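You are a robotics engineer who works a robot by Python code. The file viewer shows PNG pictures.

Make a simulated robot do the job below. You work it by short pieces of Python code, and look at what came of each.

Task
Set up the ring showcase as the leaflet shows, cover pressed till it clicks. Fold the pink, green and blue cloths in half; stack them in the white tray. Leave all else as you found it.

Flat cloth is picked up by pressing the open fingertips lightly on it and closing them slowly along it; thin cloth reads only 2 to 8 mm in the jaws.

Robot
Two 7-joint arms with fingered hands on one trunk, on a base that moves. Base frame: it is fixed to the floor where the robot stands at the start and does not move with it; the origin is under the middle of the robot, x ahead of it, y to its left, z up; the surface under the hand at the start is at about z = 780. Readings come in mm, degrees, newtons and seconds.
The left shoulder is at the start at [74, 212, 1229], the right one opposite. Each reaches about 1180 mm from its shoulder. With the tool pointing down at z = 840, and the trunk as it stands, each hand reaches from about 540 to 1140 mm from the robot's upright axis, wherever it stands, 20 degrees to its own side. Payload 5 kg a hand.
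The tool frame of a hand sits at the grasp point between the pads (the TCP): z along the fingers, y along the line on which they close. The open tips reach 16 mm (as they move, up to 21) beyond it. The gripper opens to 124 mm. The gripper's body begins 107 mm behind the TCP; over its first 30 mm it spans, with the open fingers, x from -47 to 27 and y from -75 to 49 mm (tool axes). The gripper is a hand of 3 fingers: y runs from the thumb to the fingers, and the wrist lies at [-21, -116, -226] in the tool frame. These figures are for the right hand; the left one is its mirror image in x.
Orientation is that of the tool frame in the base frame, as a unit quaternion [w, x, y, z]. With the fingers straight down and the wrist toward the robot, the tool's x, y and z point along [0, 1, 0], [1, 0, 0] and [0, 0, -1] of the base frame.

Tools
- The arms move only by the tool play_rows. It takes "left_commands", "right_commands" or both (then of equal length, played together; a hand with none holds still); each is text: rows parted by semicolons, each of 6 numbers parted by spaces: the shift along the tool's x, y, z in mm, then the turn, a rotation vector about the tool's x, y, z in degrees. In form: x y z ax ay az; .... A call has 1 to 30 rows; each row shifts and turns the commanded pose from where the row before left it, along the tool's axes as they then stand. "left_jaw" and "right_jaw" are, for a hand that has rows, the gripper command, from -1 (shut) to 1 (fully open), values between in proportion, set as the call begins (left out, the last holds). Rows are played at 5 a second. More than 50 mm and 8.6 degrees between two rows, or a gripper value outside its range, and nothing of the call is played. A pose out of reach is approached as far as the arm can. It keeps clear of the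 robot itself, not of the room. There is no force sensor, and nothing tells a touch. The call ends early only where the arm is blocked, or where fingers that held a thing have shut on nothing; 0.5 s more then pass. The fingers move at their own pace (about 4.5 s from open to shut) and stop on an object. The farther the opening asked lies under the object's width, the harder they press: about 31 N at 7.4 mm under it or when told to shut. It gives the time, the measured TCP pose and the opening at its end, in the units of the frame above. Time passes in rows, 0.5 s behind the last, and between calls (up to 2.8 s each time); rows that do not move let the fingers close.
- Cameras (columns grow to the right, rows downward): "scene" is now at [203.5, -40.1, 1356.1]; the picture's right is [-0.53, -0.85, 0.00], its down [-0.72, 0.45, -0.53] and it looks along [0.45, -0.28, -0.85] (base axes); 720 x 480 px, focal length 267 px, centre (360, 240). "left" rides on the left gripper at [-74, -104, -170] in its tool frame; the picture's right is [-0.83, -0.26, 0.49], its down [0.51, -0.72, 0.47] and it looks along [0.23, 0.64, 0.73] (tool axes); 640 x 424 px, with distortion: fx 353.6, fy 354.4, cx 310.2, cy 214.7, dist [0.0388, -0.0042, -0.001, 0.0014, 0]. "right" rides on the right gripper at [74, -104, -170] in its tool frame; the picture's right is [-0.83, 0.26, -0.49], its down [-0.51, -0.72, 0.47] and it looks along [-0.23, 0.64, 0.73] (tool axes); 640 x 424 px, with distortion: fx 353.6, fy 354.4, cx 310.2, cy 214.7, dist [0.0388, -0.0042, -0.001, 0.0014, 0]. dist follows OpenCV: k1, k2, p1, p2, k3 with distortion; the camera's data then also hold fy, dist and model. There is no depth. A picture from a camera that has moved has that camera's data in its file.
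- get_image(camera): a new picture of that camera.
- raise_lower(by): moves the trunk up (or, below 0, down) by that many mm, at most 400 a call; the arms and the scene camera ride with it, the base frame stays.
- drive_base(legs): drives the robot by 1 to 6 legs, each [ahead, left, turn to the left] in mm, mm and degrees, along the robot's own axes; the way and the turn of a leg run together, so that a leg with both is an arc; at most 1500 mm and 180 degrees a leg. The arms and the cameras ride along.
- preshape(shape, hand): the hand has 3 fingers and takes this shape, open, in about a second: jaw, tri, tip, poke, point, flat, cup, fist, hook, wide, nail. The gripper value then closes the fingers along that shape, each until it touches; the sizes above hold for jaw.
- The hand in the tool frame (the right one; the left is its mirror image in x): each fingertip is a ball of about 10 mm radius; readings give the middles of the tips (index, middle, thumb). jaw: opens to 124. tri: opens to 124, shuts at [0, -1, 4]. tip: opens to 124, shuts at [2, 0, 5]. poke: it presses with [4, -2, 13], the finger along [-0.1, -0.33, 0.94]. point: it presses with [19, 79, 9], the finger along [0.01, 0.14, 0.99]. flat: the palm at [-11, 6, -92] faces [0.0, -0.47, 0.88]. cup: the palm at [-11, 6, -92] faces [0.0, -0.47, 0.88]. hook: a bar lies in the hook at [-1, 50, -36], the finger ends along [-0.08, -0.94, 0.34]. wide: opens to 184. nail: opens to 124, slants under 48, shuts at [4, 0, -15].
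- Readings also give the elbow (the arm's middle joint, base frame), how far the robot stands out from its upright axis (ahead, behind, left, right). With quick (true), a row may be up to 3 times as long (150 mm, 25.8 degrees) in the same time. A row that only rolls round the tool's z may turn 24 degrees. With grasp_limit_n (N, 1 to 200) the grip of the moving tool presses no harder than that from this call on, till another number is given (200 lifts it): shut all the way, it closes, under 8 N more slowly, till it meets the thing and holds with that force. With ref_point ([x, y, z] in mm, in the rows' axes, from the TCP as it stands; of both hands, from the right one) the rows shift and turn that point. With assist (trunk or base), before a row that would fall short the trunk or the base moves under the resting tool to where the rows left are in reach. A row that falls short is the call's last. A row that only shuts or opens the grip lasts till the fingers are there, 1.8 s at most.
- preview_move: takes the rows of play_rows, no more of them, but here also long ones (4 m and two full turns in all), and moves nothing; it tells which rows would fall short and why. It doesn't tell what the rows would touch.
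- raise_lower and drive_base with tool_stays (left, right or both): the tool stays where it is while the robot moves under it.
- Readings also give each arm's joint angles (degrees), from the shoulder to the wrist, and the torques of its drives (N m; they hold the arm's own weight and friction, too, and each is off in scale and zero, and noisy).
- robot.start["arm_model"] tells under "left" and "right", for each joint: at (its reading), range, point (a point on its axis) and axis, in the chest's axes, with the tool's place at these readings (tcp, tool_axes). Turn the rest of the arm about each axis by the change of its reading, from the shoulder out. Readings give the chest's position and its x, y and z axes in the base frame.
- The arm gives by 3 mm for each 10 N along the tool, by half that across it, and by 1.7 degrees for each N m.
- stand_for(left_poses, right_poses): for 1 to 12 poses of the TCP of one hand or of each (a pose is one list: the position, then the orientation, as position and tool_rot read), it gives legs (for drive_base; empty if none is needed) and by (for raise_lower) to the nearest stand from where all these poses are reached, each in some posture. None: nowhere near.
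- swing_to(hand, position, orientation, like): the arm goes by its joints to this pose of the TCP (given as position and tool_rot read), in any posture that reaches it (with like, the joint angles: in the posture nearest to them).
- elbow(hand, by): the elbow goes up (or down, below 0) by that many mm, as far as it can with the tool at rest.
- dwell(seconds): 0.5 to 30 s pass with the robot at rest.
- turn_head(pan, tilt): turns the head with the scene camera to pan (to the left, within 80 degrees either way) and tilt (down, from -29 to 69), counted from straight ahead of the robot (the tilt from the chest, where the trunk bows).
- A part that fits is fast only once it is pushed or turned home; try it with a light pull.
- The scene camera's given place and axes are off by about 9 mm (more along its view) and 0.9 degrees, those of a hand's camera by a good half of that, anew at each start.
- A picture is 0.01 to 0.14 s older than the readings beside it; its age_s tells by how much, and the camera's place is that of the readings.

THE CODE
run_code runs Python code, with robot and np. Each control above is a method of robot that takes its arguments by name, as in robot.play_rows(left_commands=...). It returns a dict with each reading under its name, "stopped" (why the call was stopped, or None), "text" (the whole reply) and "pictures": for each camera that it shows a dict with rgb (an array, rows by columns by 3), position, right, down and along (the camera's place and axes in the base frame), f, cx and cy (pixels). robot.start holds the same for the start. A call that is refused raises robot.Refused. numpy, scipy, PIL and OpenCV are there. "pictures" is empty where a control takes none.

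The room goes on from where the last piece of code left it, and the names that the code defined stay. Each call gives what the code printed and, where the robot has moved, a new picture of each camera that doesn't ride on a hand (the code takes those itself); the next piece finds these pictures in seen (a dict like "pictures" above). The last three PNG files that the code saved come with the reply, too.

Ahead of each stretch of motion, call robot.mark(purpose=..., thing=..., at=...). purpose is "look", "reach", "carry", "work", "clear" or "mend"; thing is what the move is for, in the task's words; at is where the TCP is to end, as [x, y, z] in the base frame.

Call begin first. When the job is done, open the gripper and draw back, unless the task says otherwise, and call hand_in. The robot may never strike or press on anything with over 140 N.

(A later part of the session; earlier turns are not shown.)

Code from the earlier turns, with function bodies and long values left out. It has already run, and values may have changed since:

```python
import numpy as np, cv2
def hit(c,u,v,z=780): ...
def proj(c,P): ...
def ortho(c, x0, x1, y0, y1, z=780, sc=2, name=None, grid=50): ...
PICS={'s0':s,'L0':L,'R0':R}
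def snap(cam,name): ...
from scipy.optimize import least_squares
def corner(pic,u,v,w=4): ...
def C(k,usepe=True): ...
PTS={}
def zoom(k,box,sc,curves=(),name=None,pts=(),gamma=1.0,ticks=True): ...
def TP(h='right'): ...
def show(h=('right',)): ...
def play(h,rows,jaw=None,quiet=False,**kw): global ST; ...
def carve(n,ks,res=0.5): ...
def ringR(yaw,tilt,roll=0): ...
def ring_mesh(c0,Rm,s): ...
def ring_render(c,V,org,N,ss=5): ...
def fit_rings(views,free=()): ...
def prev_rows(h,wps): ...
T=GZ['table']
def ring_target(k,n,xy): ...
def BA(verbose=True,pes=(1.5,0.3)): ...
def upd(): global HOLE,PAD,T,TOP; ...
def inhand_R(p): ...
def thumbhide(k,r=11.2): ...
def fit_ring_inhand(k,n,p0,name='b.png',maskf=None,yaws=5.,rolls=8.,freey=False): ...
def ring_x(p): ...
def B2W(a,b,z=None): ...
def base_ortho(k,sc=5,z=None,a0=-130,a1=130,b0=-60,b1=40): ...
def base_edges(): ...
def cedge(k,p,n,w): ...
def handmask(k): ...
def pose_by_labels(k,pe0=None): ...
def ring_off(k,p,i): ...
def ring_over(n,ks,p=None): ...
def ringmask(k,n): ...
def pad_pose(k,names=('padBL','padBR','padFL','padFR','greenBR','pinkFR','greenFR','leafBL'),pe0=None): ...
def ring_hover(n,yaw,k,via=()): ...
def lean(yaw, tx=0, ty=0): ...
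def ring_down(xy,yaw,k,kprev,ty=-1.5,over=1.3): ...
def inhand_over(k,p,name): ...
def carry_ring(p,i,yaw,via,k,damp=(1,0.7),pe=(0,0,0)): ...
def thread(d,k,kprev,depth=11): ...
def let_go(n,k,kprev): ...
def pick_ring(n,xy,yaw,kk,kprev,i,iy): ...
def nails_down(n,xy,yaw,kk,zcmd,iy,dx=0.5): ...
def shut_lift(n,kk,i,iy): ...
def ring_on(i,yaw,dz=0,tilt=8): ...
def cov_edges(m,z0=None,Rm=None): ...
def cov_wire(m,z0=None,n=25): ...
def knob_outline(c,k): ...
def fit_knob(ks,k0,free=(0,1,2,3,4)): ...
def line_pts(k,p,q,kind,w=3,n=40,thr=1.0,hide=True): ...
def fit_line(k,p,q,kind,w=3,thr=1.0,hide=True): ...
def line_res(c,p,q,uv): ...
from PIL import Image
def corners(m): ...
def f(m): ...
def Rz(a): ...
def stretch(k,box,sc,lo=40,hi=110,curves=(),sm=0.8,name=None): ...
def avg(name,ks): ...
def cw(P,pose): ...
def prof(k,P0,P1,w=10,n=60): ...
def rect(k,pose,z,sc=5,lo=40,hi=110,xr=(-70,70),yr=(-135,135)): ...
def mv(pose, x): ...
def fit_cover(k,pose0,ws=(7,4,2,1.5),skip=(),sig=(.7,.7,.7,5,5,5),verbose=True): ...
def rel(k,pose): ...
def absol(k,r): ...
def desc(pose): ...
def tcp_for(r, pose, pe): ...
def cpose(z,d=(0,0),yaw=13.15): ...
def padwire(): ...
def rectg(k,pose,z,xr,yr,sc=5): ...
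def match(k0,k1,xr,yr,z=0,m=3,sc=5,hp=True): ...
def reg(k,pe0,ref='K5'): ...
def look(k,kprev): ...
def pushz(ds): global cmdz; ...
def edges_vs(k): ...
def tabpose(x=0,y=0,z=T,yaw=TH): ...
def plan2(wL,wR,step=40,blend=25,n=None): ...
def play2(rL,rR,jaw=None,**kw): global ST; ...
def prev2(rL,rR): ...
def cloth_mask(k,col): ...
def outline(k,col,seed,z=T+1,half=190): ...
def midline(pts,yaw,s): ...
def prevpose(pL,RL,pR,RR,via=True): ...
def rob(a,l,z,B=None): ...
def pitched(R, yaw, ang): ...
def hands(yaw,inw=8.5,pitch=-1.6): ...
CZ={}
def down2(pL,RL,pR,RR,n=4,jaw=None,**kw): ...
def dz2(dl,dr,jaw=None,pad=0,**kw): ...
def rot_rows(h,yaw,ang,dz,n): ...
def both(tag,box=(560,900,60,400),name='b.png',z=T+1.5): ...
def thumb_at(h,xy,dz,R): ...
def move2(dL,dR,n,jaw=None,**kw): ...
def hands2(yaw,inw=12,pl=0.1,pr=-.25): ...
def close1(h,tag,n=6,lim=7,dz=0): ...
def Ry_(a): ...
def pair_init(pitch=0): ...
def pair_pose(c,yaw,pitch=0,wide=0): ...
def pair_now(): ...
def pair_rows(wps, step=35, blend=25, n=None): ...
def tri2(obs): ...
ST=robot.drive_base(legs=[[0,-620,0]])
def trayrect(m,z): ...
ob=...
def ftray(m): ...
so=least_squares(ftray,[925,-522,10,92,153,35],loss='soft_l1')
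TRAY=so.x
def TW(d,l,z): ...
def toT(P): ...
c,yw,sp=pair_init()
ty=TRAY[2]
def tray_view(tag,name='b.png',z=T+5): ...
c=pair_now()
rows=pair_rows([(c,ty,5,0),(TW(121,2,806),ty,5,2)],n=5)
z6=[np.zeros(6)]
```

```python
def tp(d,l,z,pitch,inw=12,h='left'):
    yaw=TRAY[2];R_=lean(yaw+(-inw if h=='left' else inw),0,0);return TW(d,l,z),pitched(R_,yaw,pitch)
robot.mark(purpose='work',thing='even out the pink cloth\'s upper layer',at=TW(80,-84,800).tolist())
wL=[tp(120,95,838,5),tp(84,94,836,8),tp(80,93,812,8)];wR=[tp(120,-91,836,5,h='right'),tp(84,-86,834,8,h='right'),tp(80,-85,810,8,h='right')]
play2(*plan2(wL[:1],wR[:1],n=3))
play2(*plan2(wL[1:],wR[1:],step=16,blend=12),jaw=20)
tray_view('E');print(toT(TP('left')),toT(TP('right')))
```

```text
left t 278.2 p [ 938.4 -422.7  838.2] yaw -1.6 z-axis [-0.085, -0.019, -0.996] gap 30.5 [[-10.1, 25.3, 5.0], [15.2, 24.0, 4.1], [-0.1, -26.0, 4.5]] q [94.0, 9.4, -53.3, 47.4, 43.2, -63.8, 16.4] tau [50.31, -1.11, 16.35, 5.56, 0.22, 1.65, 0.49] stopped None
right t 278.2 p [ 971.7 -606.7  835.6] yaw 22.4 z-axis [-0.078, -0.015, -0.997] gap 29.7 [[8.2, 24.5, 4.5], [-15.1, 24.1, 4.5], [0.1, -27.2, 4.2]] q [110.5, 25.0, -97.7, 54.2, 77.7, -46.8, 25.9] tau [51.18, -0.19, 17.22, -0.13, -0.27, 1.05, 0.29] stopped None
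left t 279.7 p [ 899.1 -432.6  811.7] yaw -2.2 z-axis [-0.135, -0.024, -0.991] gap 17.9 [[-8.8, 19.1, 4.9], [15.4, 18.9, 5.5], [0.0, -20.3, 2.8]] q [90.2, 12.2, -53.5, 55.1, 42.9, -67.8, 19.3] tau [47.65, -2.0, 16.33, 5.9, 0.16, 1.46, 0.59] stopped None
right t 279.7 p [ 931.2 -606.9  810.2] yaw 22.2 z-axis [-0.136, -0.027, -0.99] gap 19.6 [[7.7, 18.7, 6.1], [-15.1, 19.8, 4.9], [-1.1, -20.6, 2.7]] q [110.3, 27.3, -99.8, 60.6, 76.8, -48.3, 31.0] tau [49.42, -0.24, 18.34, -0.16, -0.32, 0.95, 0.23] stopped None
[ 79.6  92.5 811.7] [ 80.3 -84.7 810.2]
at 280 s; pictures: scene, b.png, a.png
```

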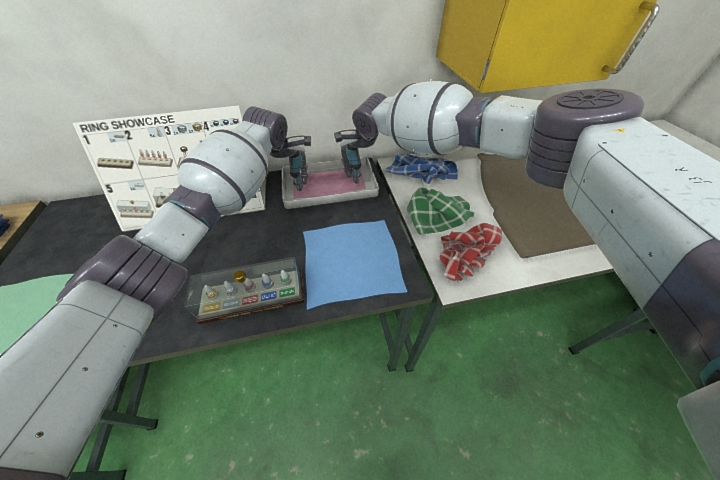

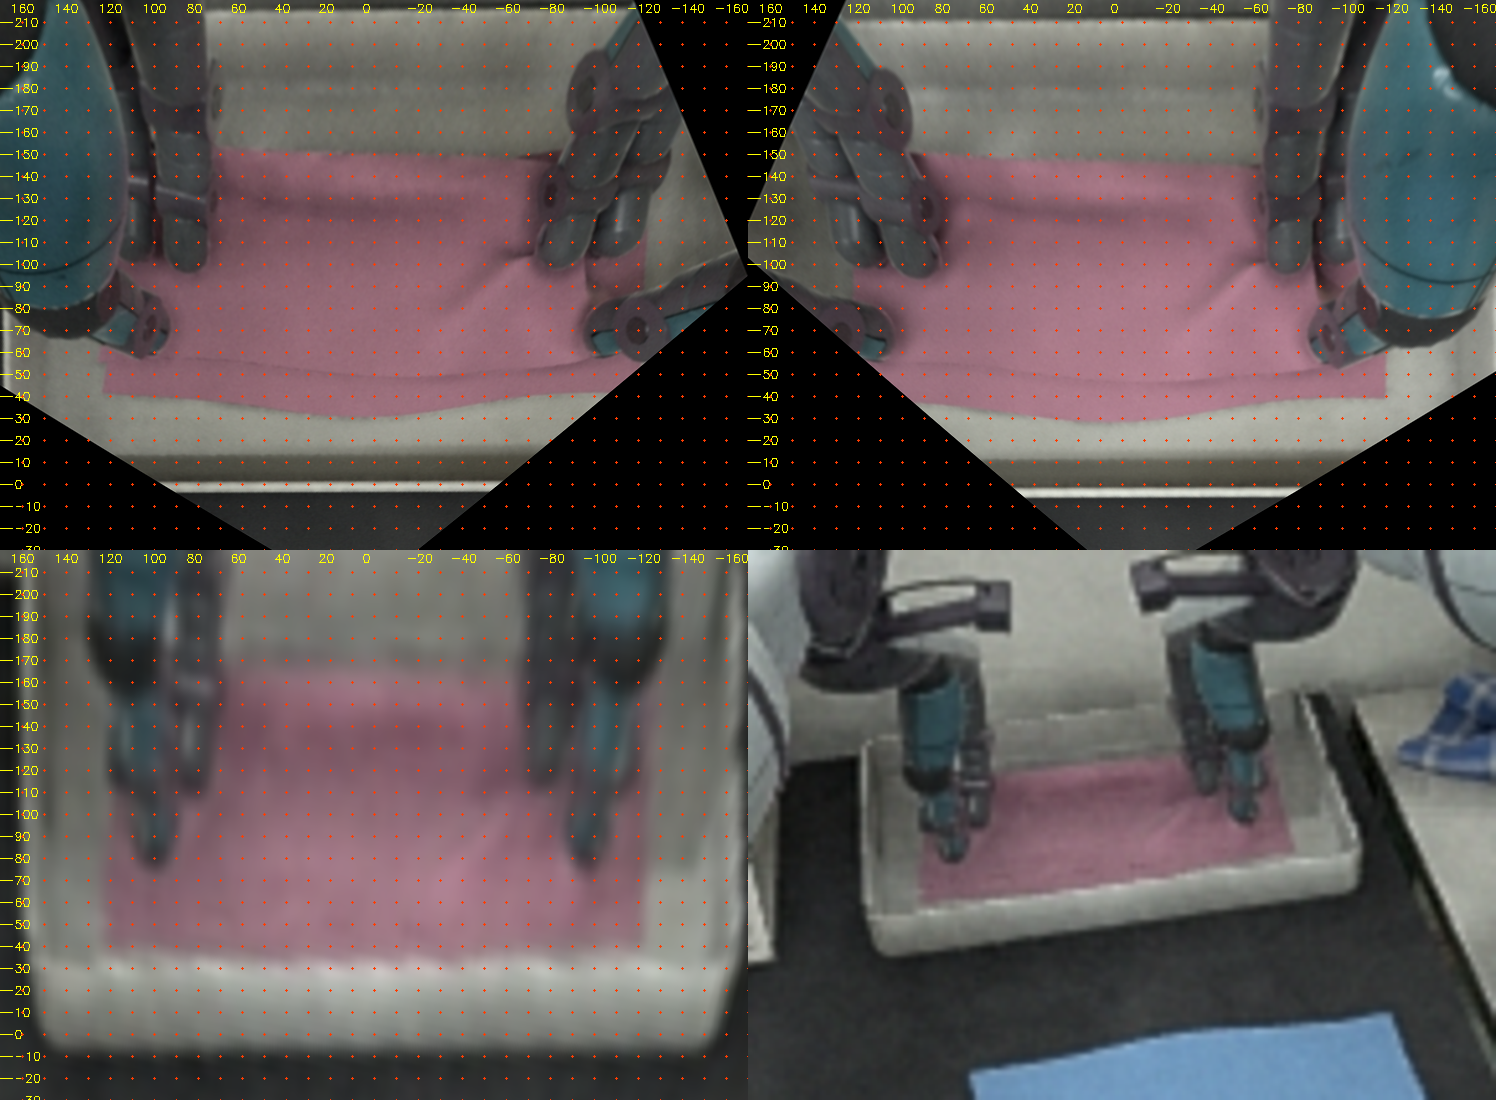

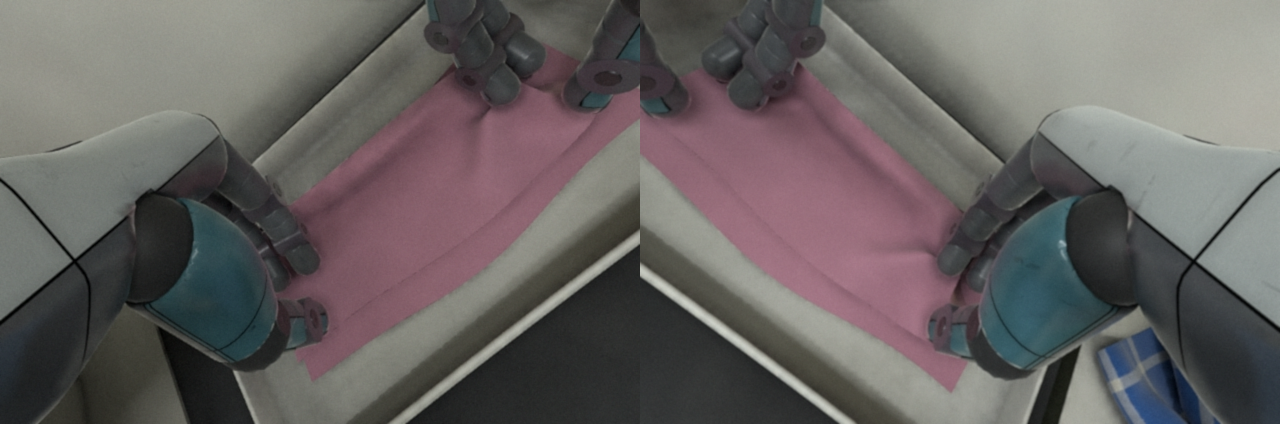

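```python
(pL,RL_),(pR,RR_)=tp(80,96,799.5,8),tp(80,-78,797,8,h='right')
rL,rR=plan2([(pL+[0,0,7],RL_),(pL,RL_)],[(pR+[0,0,7],RR_),(pR,RR_)],n=4,blend=3);play2(rL,rR);CZ.update(left=pL[2],right=pR[2])
lag=lambda:{h:round(float(TP(h)[2]-CZ[h]),1) for h in CZ};print(lag())
for i in range(2):
    d=[-(1.6-lag()[h])-(1.0 if lag()[h]<.5 else 0) if lag()[h]<1.0 else 0 for h in('left','right')]
    if any(d): dz2([d[0]],[d[1]])
tray_view('F')
```

```text
left t 281.2 p [ 899.  -429.   801.2] yaw -1.7 z-axis [-0.133, -0.026, -0.991] gap 19.9 [[-8.8, 19.1, 4.9], [16.6, 19.5, 4.8], [0.1, -21.4, 4.4]] q [89.6, 12.1, -53.4, 54.5, 42.4, -66.8, 19.4] tau [45.18, 0.15, 14.88, 6.58, -0.09, 1.24, 0.59] stopped None
right t 281.2 p [ 929.1 -599.5  798.6] yaw 22.2 z-axis [-0.142, -0.025, -0.99] gap 19.6 [[7.7, 18.7, 6.1], [-14.8, 19.5, 5.3], [-0.4, -22.2, 2.8]] q [109.3, 26.3, -99.6, 59.5, 76.5, -47.9, 31.1] tau [46.87, -0.41, 16.3, 0.48, -0.26, 0.76, 0.33] stopped None
{'left': 1.7, 'right': 1.6}
at 281 s; pictures: scene, b.png, a.png
```

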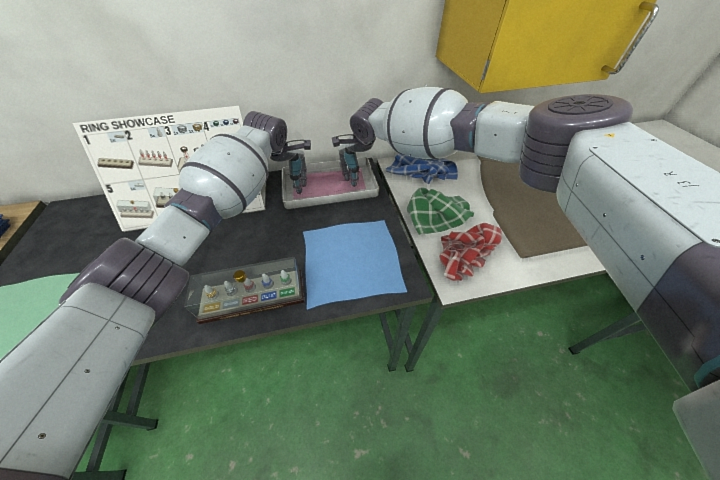

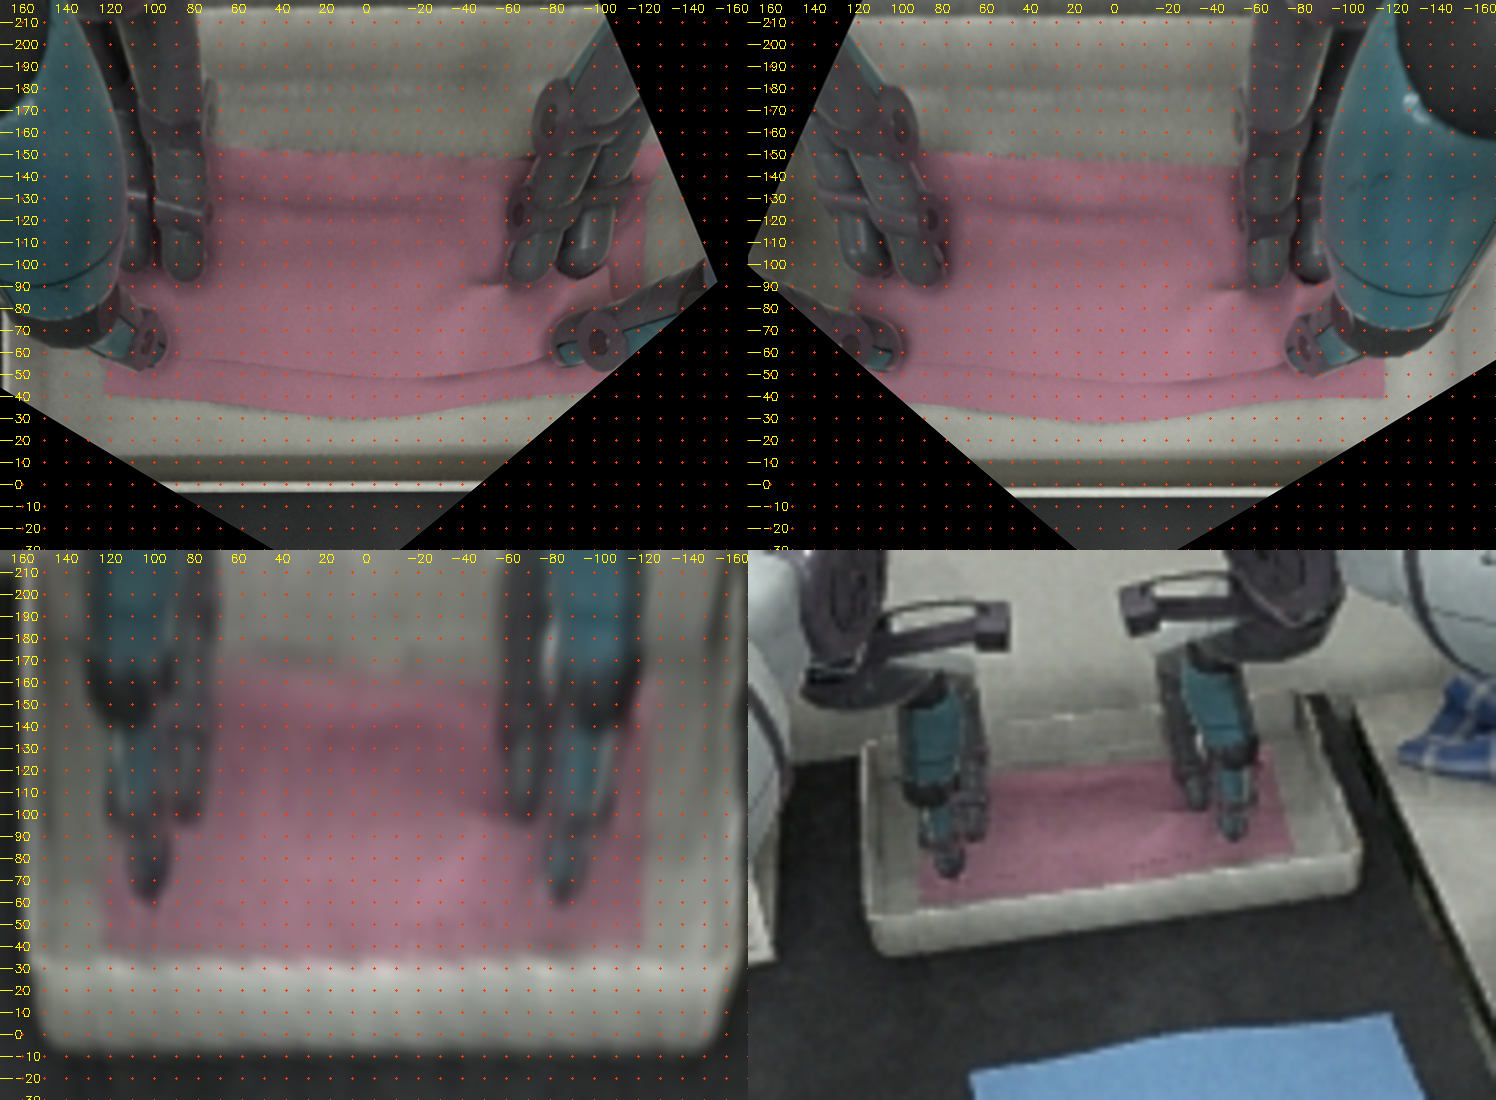

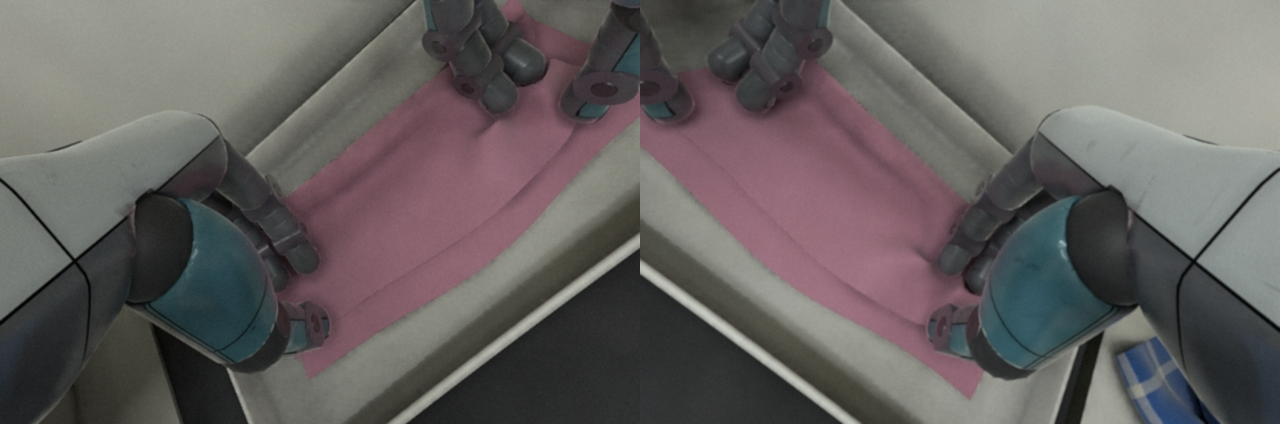

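```python
Ft=Rz(TRAY[2])
move2(Ft@np.array([-18,1,0]),Ft@np.array([-18,-7,0]),5)
tray_view('G')
```

```text
left t 282.7 p [ 881.  -431.2  802. ] yaw -1.7 z-axis [-0.134, -0.025, -0.991] gap 20.2 [[-7.2, 20.7, 4.2], [15.3, 19.0, 4.3], [0.1, -21.4, 4.4]] q [88.0, 14.2, -53.4, 59.8, 41.7, -68.7, 21.8] tau [44.61, -0.19, 15.41, 4.8, 0.13, 0.89, 0.37] stopped None
right t 282.7 p [ 912.7 -610.1  798.5] yaw 22.2 z-axis [-0.14, -0.026, -0.99] gap 20.4 [[7.7, 18.7, 6.1], [-14.0, 20.2, 4.7], [0.1, -20.7, 4.6]] q [110.2, 29.0, -101.2, 64.6, 75.1, -47.6, 34.4] tau [45.78, 0.03, 17.12, 0.01, -0.27, 0.49, 0.2] stopped None
lag {'left': np.float64(2.5), 'right': np.float64(1.5)}
at 283 s; pictures: scene, b.png, a.png
```

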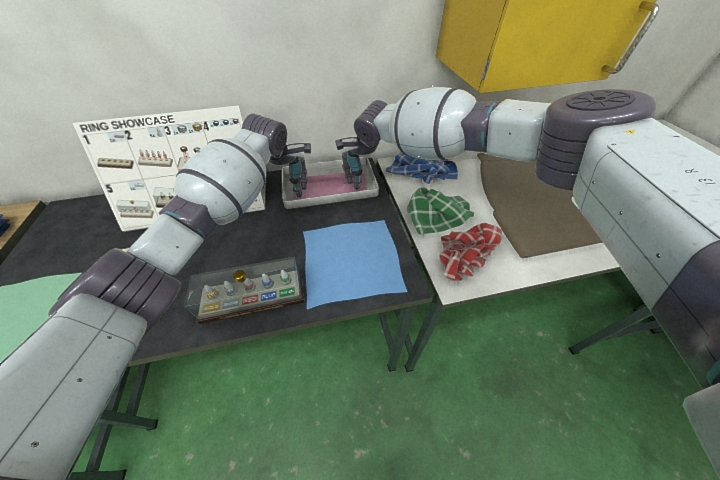

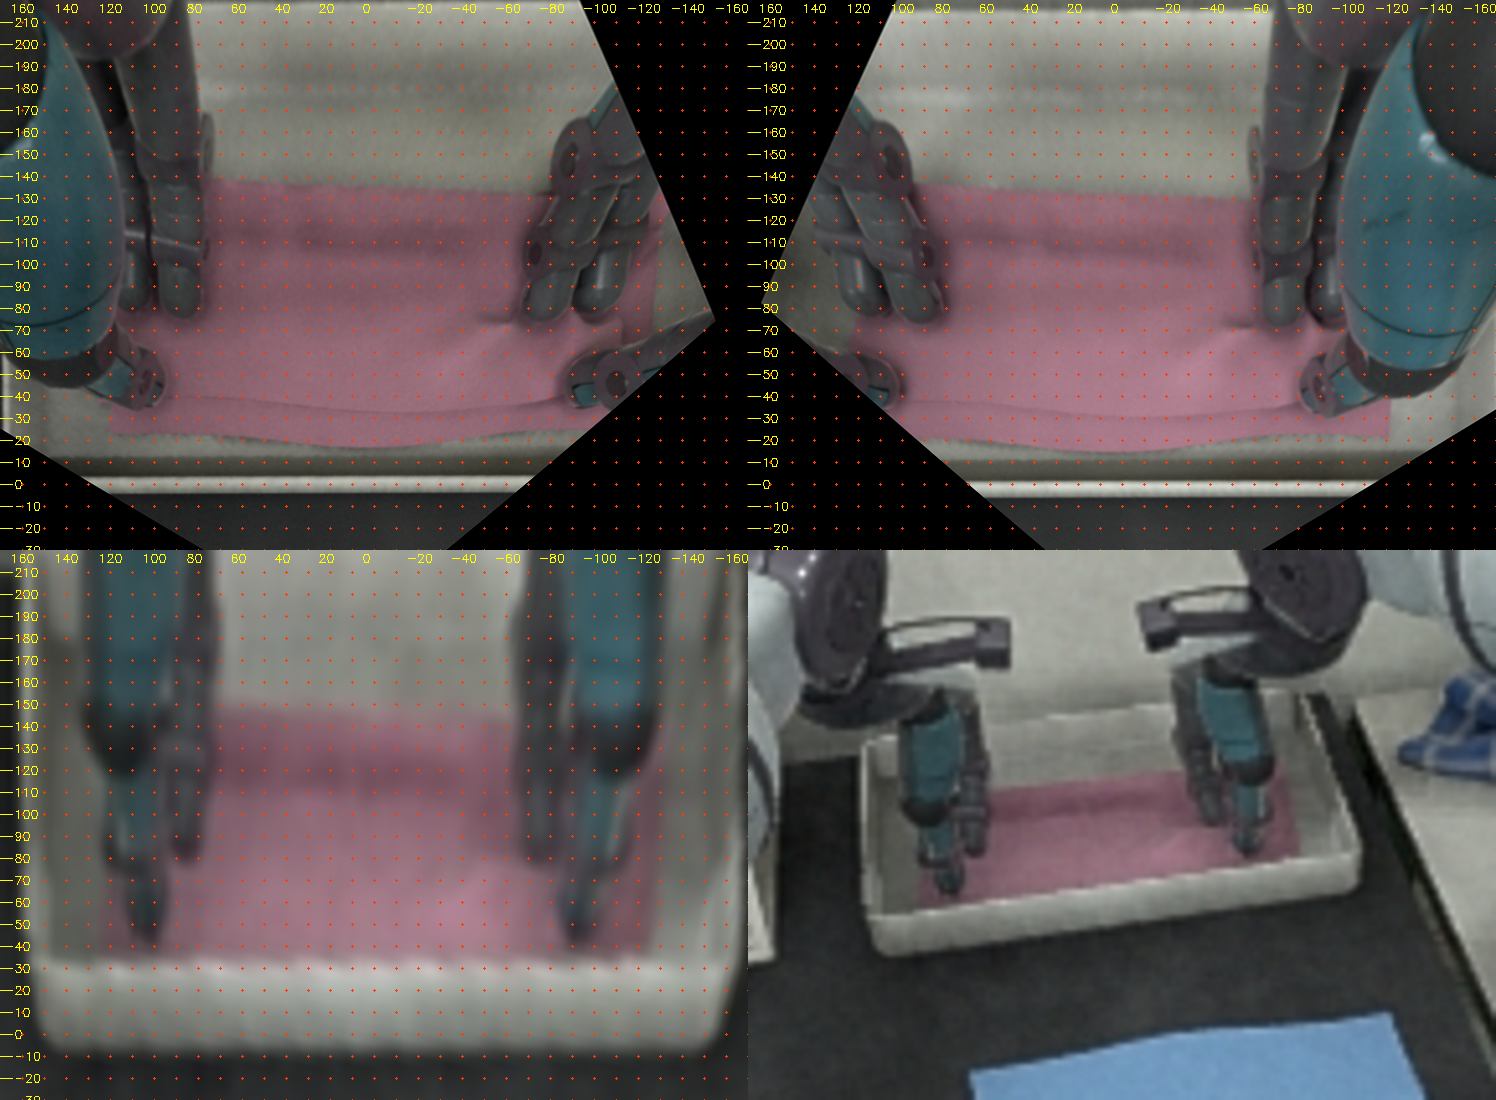

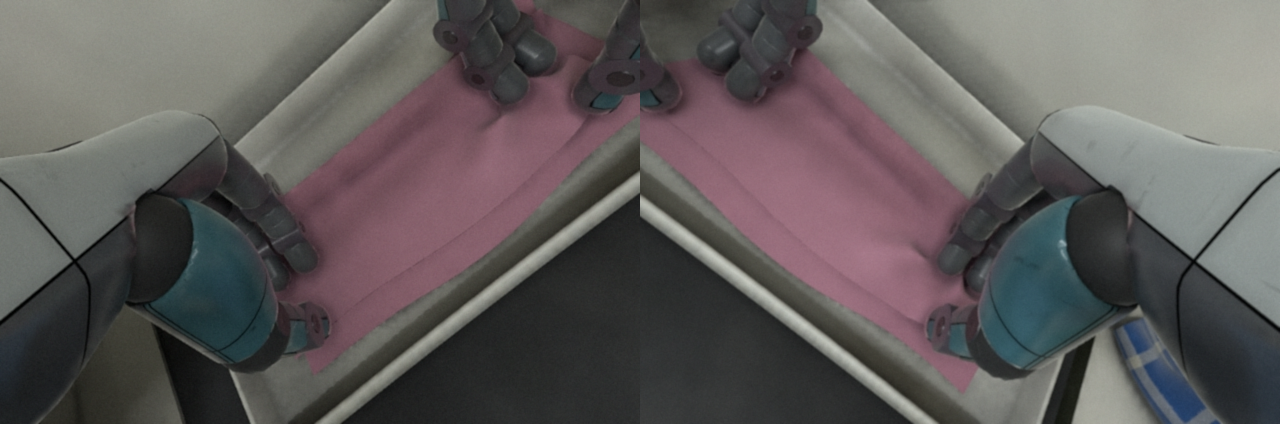

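```python
robot.mark(purpose='clear',thing='pink cloth in the tray',at=TW(20,-90,905).tolist())
l0,r0=toT(TP('left')),toT(TP('right'))
wL=[tp(l0[0]+3,l0[1],850,6),tp(25,95,905,0)];wR=[tp(r0[0]+3,r0[1],847,6,h='right'),tp(25,-90,902,0,h='right')]
play2(*plan2(wL,wR,step=28,blend=25),jaw=70)
tray_view('H')
P=(TW(0,0,0),Rz(TRAY[2]));Image.fromarray(np.vstack([rect(h+'H',P,T+6,sc=4.5,lo=40,hi=210,xr=(0,160),yr=(-150,150)) for h in 'LR'])).save('c.png')
```

```text
left t 284.7 p [ 845.2 -439.   903.2] yaw -1.8 z-axis [-0.003, 0.0, -1.0] gap 69.7 [[-9.0, 45.0, 4.6], [17.1, 44.9, 4.9], [0.0, -46.2, 3.5]] q [88.3, 21.4, -53.4, 79.9, 38.7, -74.7, 30.5] tau [43.46, -0.06, 19.67, 4.04, -0.65, 1.66, 0.7] stopped None
right t 284.7 p [ 878.2 -621.9  900.5] yaw 22.4 z-axis [-0.004, 0.001, -1.0] gap 67.5 [[9.0, 44.5, 4.9], [-14.9, 44.0, 4.6], [-0.4, -45.8, 2.9]] q [117.0, 38.3, -100.9, 84.1, 63.6, -50.2, 47.6] tau [45.86, -0.71, 22.76, 0.1, -0.75, 0.95, 0.31] stopped None
at 285 s; pictures: scene, b.png, a.png, c.png
```

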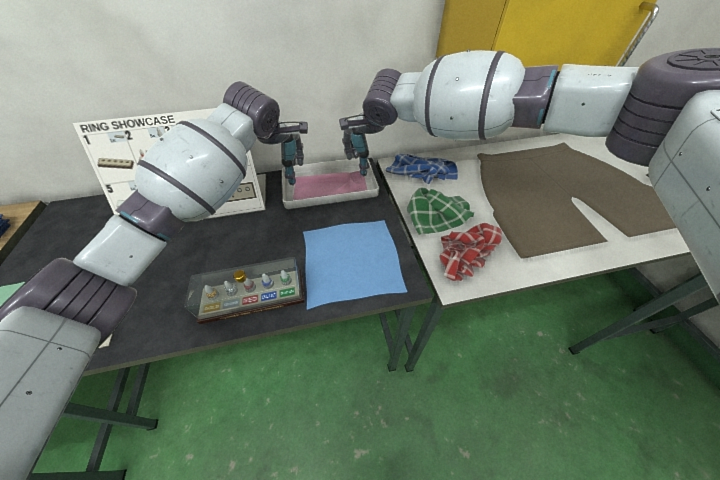

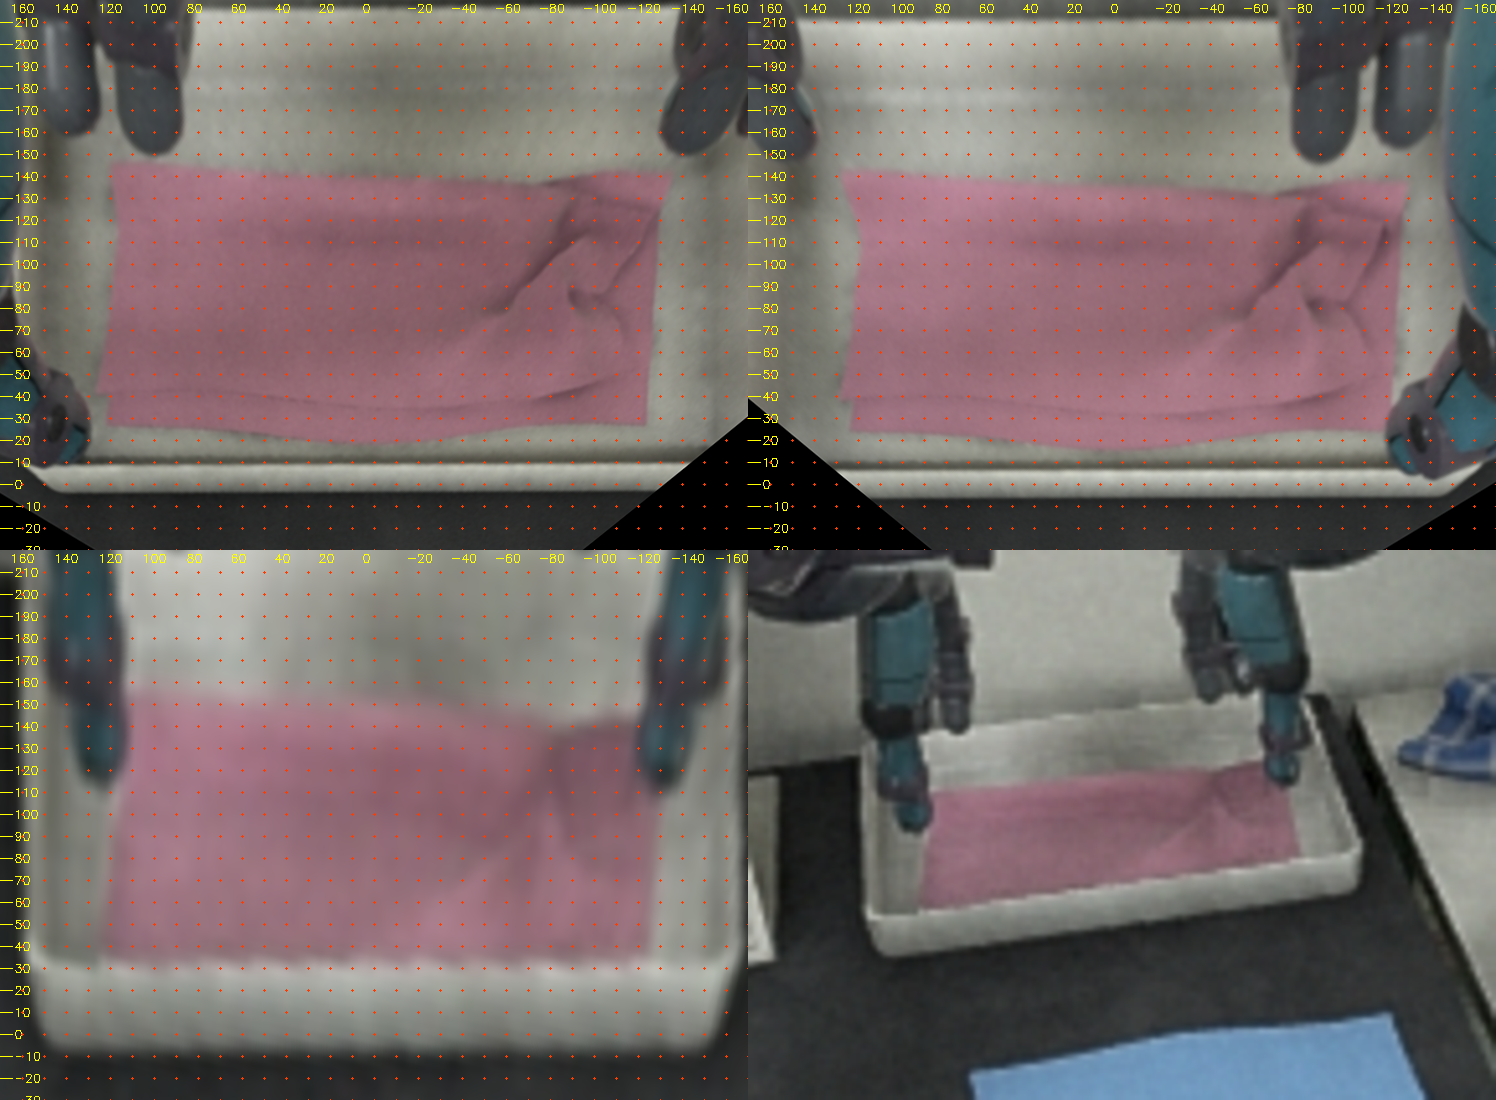

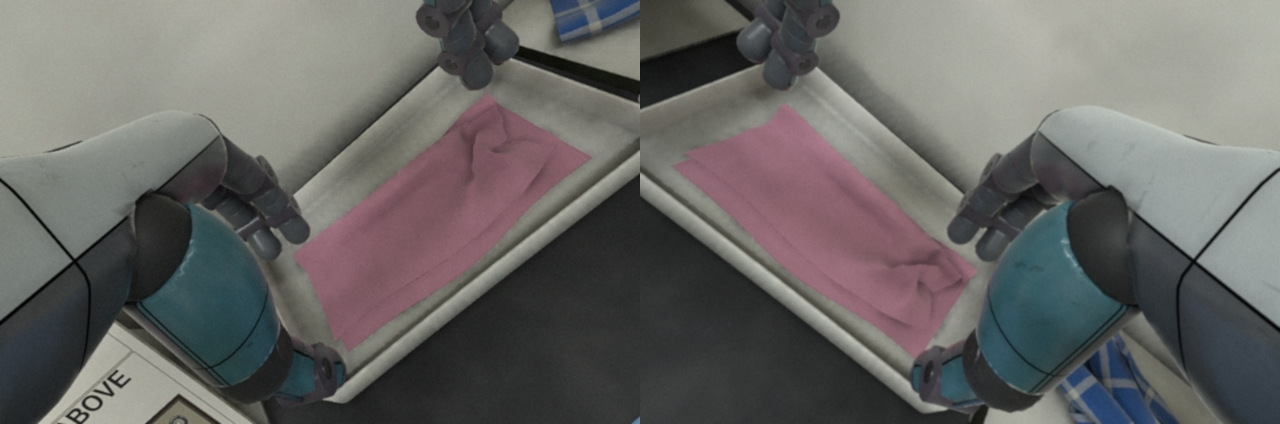

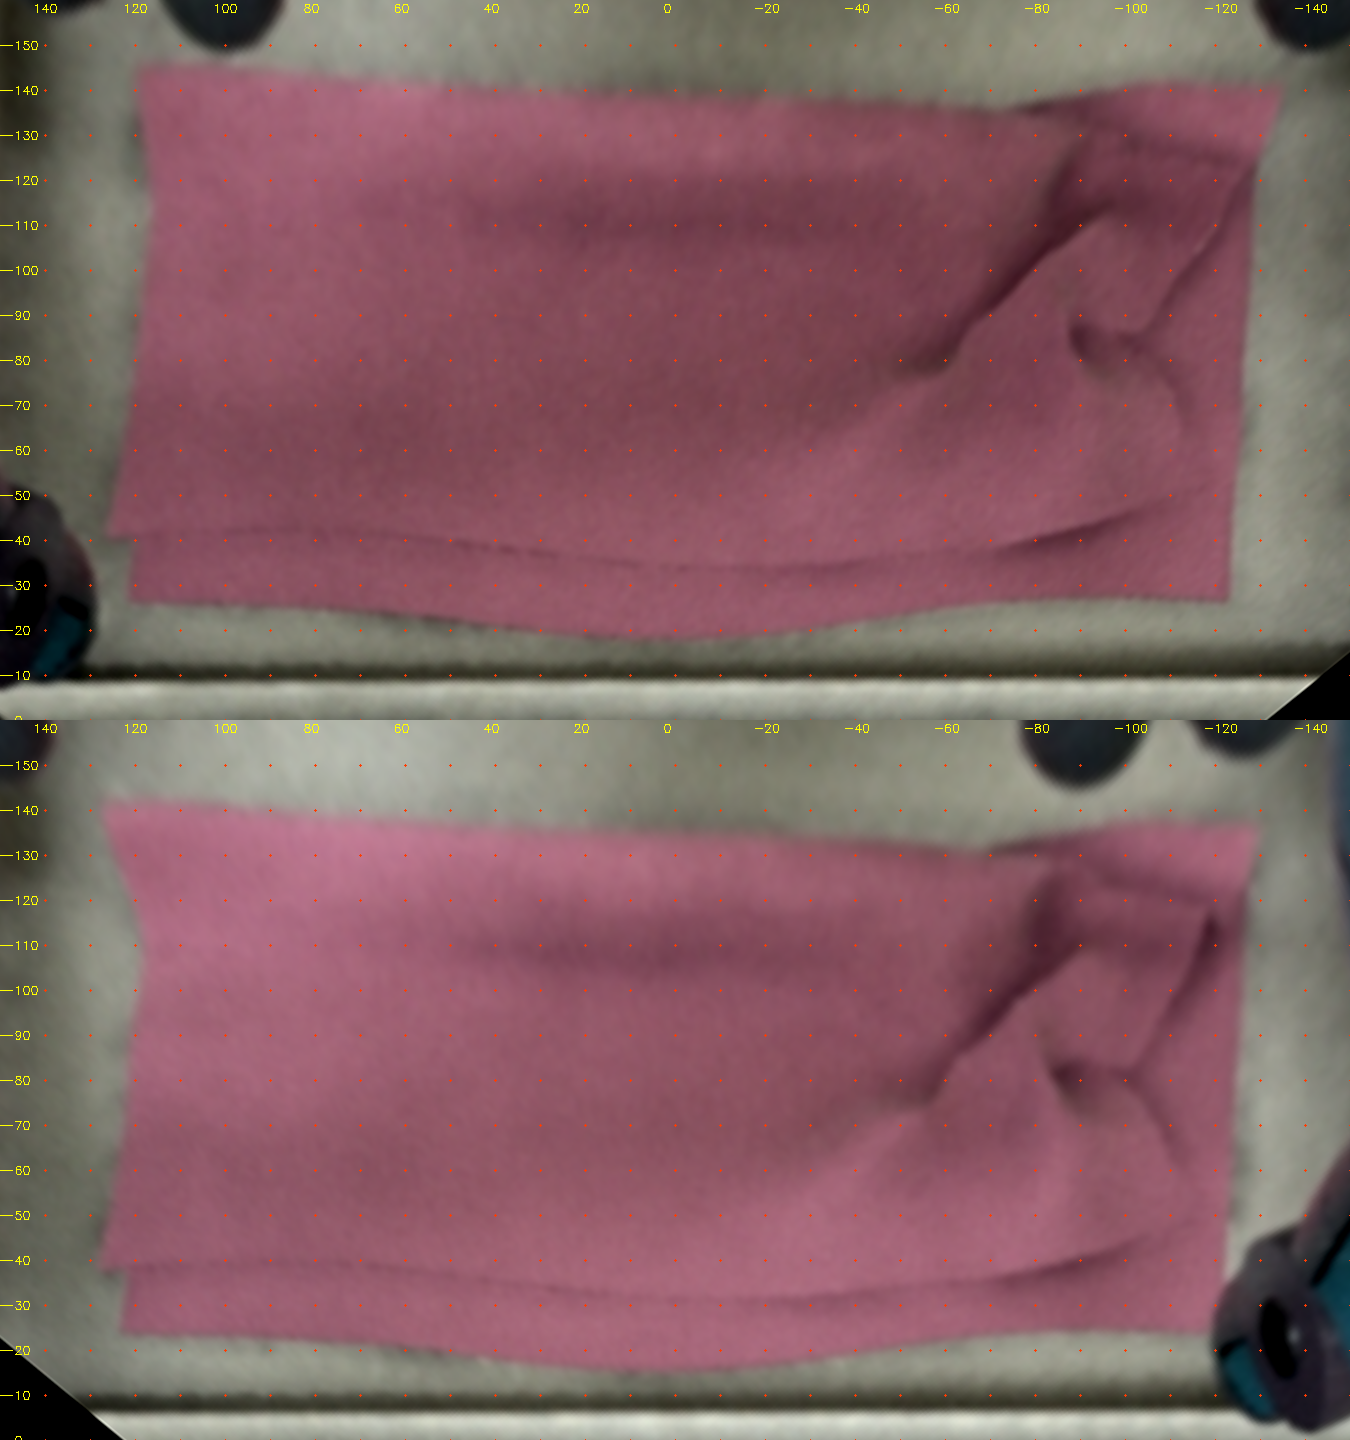

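```python
B1=np.array(ST['robot x, y, heading'])
robot.mark(purpose='reach',thing='green cloth (middle line, both hands)',at=[455,88,792])
RL,RR=hands2(12.3,12,.1,-.25)
wL=[(rob(720,110,942,B1),RL)];wR=[(rob(720,-72,940,B1),RR)]
play2(*plan2(wL,wR,step=42),jaw=46)
ST=robot.drive_base(legs=[[0,620,0]]);print(ST['robot x, y, heading'],ST['stopped']);show(('left','right'))
for j in range(3): snap('scene','s20_%d'%j)
avg('s20',['s20_%d'%j for j in range(3)])
print('odometry check',[(n,np.round(hit(C('s20'),*corner('s20',*proj(C('s20'),PTS[n])[0],3),PTS[n][2])-PTS[n],1)[:2].tolist()) for n in('greenFL','greenFR','greenBL','greenBR','padFR','padFL','blueFR')])
snap('left','LI');snap('right','RI')
Image.fromarray(np.hstack([ortho(C(k),260,620,0,350,z=T+1.5,sc=1.5) for k in('s20','LI','RI')])).save('b.png')
```

```text
left t 286.8 p [ 640.6 -405.6  942. ] yaw 0.5 z-axis [-0.004, 0.004, -1.0] gap 45.6 [[-8.3, 32.1, 5.2], [14.8, 33.1, 5.1], [0.6, -33.7, 3.0]] q [78.7, 39.4, -48.6, 116.7, 40.6, -88.7, 44.3] tau [32.38, 4.96, 19.23, 1.55, -0.69, 1.46, 0.73] stopped None
right t 286.8 p [ 677.5 -583.6  940.2] yaw 24.0 z-axis [0.008, 0.002, -1.0] gap 45.9 [[8.8, 32.5, 4.7], [-15.5, 32.7, 5.3], [0.4, -33.5, 4.6]] q [120.7, 44.5, -101.3, 116.5, 51.7, -64.8, 71.1] tau [38.24, -1.97, 21.79, 0.42, -1.22, 0.62, 0.34] stopped None
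[-174.9, -42.1, 11.9] None
left t 292.6 p [508.3 214.8 942.4] yaw 0.5 z-axis [-0.007, 0.001, -1.0] gap 45.6 [[-8.3, 32.1, 5.2], [14.8, 33.1, 5.1], [0.6, -33.7, 3.0]] q [78.8, 39.4, -48.5, 116.6, 40.7, -88.8, 44.2] tau [32.57, 5.11, 19.77, 0.98, -0.77, 1.27, 0.71] stopped None
right t 292.6 p [545.3  36.7 940. ] yaw 24.0 z-axis [0.008, 0.002, -1.0] gap 45.9 [[8.8, 32.5, 4.7], [-15.5, 32.7, 5.3], [0.4, -33.5, 4.6]] q [120.8, 44.4, -101.3, 116.4, 51.9, -64.7, 71.0] tau [37.79, -0.9, 21.85, 0.6, -1.21, 0.61, 0.33] stopped None
odometry check [('greenFL', [0.1, -0.2]), ('greenFR', [0.0, 0.7]), ('greenBL', [0.1, -0.1]), ('greenBR', [0.6, 0.7]), ('padFR', [0.9, 0.4]), ('padFL', [0.1, 0.0]), ('blueFR', [-1.1, 0.6])]
at 293 s; pictures: scene, b.png
```

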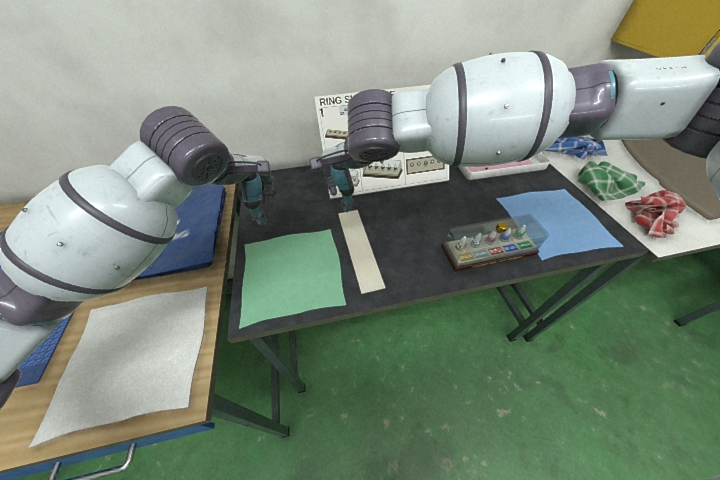

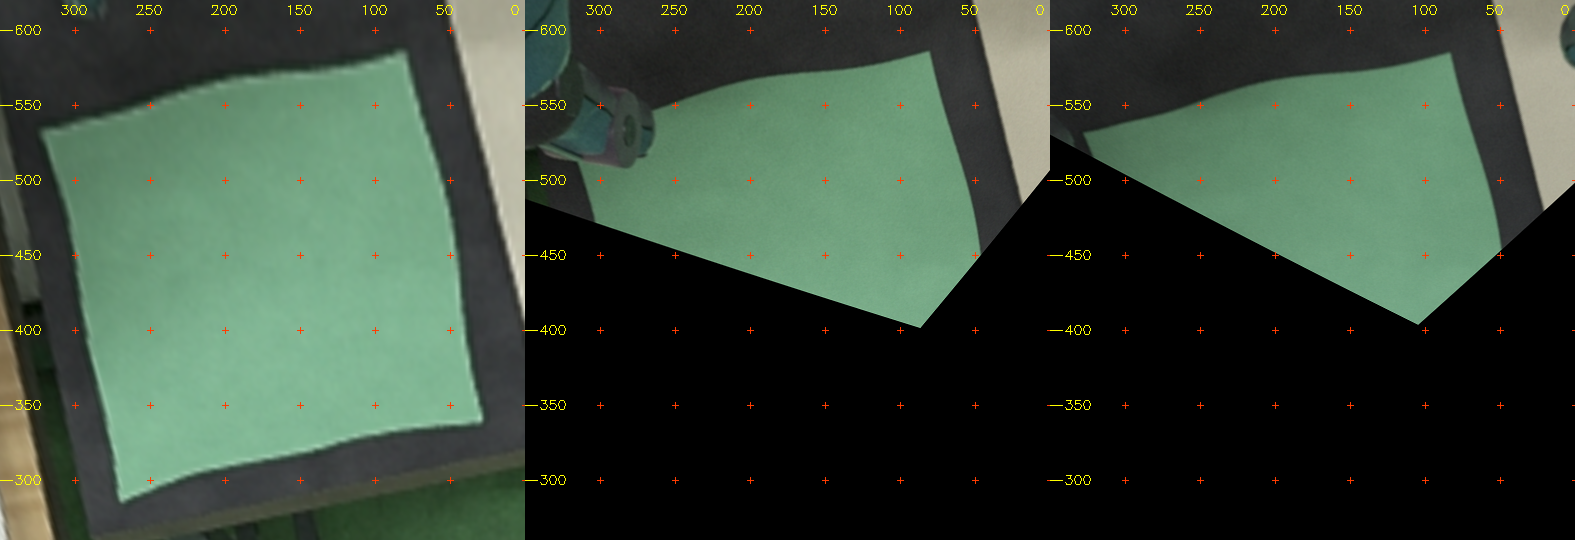

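```python
mg,c0,ext,_=midline(outline('s20','green',(436,175)),12.3,(92,-93));print(mg,c0,ext)
RL,RR=hands2(12.3,11,.1,-.25)
wL=[(np.r_[mg[0]+[4,-2],835],RL),(np.r_[mg[0],806],RL)];wR=[(np.r_[mg[1]+[4,-2],833],RR),(np.r_[mg[1],804],RR)]
rows=plan2(wL,wR,step=32,blend=25);prev2(*rows);play2(*rows)
down2(np.r_[mg[0],794.8],RL,np.r_[mg[1],792.8],RR,n=4)
GB=(280,620,10,350)
both('J',box=GB);snap('scene','SJ')
```

```text
[[419.3 262.9]
 [457.3  81.8]] [439.8 173.2] (-129, 126)
every row is in reach
left fingertips at the last pose, as now bent (base frame): [[452.0, 254.0, 801.0], [452.0, 278.0, 801.0], [385.0, 262.0, 803.0]]
right fingertips at the last pose, as now bent (base frame): [[483.0, 101.0, 799.0], [493.0, 81.0, 799.0], [427.0, 68.0, 800.0]]
left t 294.7 p [419.4 262.7 806.6] yaw 1.5 z-axis [-0.003, 0.003, -1.0] gap 45.6 [[-8.3, 32.1, 5.2], [14.8, 33.1, 5.1], [0.6, -33.7, 3.0]] q [61.2, 50.9, -49.0, 123.4, 31.8, -75.0, 47.4] tau [24.13, 12.75, 19.26, 4.23, -0.74, 1.37, 0.53] stopped None
right t 294.7 p [457.7  81.  804. ] yaw 23.5 z-axis [0.008, 0.004, -1.0] gap 45.9 [[8.8, 32.5, 4.7], [-15.5, 32.7, 5.3], [0.4, -33.5, 4.6]] q [108.5, 37.6, -106.1, 120.0, 33.1, -68.8, 86.8] tau [36.12, 0.74, 19.51, 3.37, -1.45, 0.27, 0.34] stopped None
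left t 296.0 p [419.4 262.4 795.8] yaw 1.1 z-axis [0.001, -0.001, -1.0] gap 45.9 [[-7.9, 32.2, 5.2], [14.8, 33.1, 5.1], [0.6, -33.7, 3.0]] q [60.8, 51.2, -49.9, 122.8, 31.0, -73.1, 47.7] tau [21.62, 13.5, 17.71, 3.46, -0.26, 1.12, 0.57] stopped None
right t 296.0 p [456.7  82.  794.3] yaw 23.0 z-axis [-0.001, -0.002, -1.0] gap 46.2 [[7.1, 33.9, 5.0], [-15.5, 32.7, 5.3], [0.4, -33.5, 4.6]] q [107.6, 37.0, -106.1, 119.1, 32.9, -69.1, 87.0] tau [35.23, 0.87, 16.95, 3.5, -0.96, 0.35, 0.32] stopped None
lag {'left': np.float64(1.0), 'right': np.float64(1.5)}
at 296 s; pictures: scene, b.png
```

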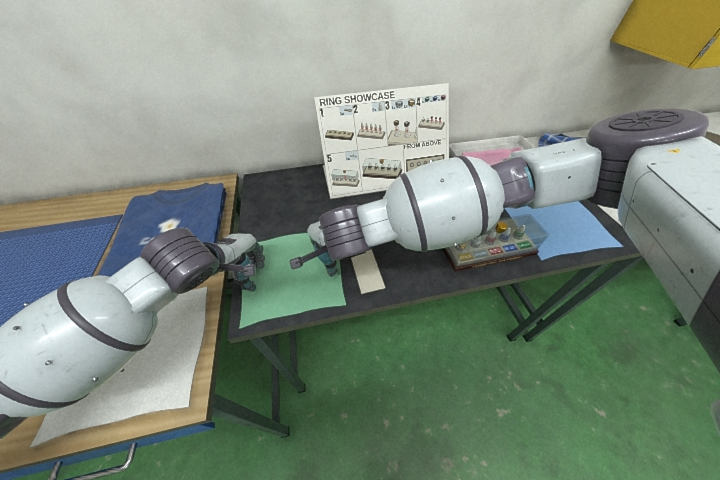

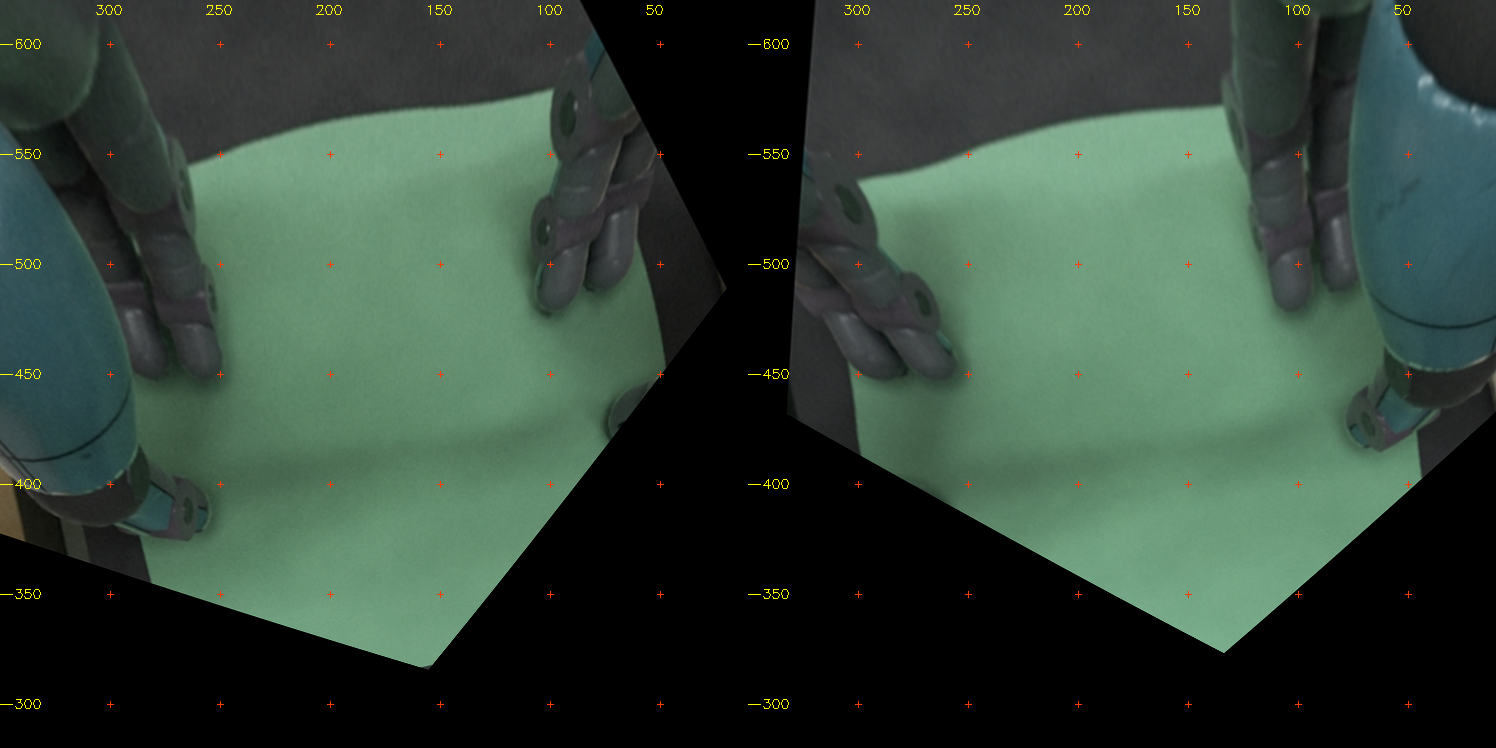

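```python
robot.mark(purpose='work',thing='fold the green cloth in half (pinch its middle line and lift)',at=np.r_[mg[1],925].tolist())
def views(tag,box):
    both(tag,box=box);snap('scene','S'+tag)
    Image.fromarray(np.vstack([np.hstack([zoom('L'+tag,(400,0,640,170),3.2,gamma=.8),zoom('R'+tag,(0,0,240,170),3.2,gamma=.8)]),np.hstack([zoom('L'+tag,(220,200,460,370),3.2,gamma=.8),zoom('R'+tag,(170,200,410,370),3.2,gamma=.8)])])).save('a.png')
play('right',[np.zeros(6)]*2,jaw=32,grasp_limit_n=7)
views('K',GB)
Image.fromarray(np.hstack([ortho(C(k),260,620,0,350,z=T+1.5,sc=2) for k in('SJ','SK')])).save('c.png')
```

```text
right t 297.5 p [456.4  82.1 794.8] yaw 23.0 z-axis [0.003, 0.001, -1.0] gap 28.3 [[8.1, 25.0, 4.8], [-14.8, 24.6, 4.3], [0.0, -24.5, 4.7]] q [107.5, 37.1, -106.0, 119.2, 32.6, -69.1, 87.2] tau [33.77, 0.75, 15.69, 3.55, -0.72, 0.06, 0.26] stopped None
at 298 s; pictures: scene, b.png, a.png, c.png
```

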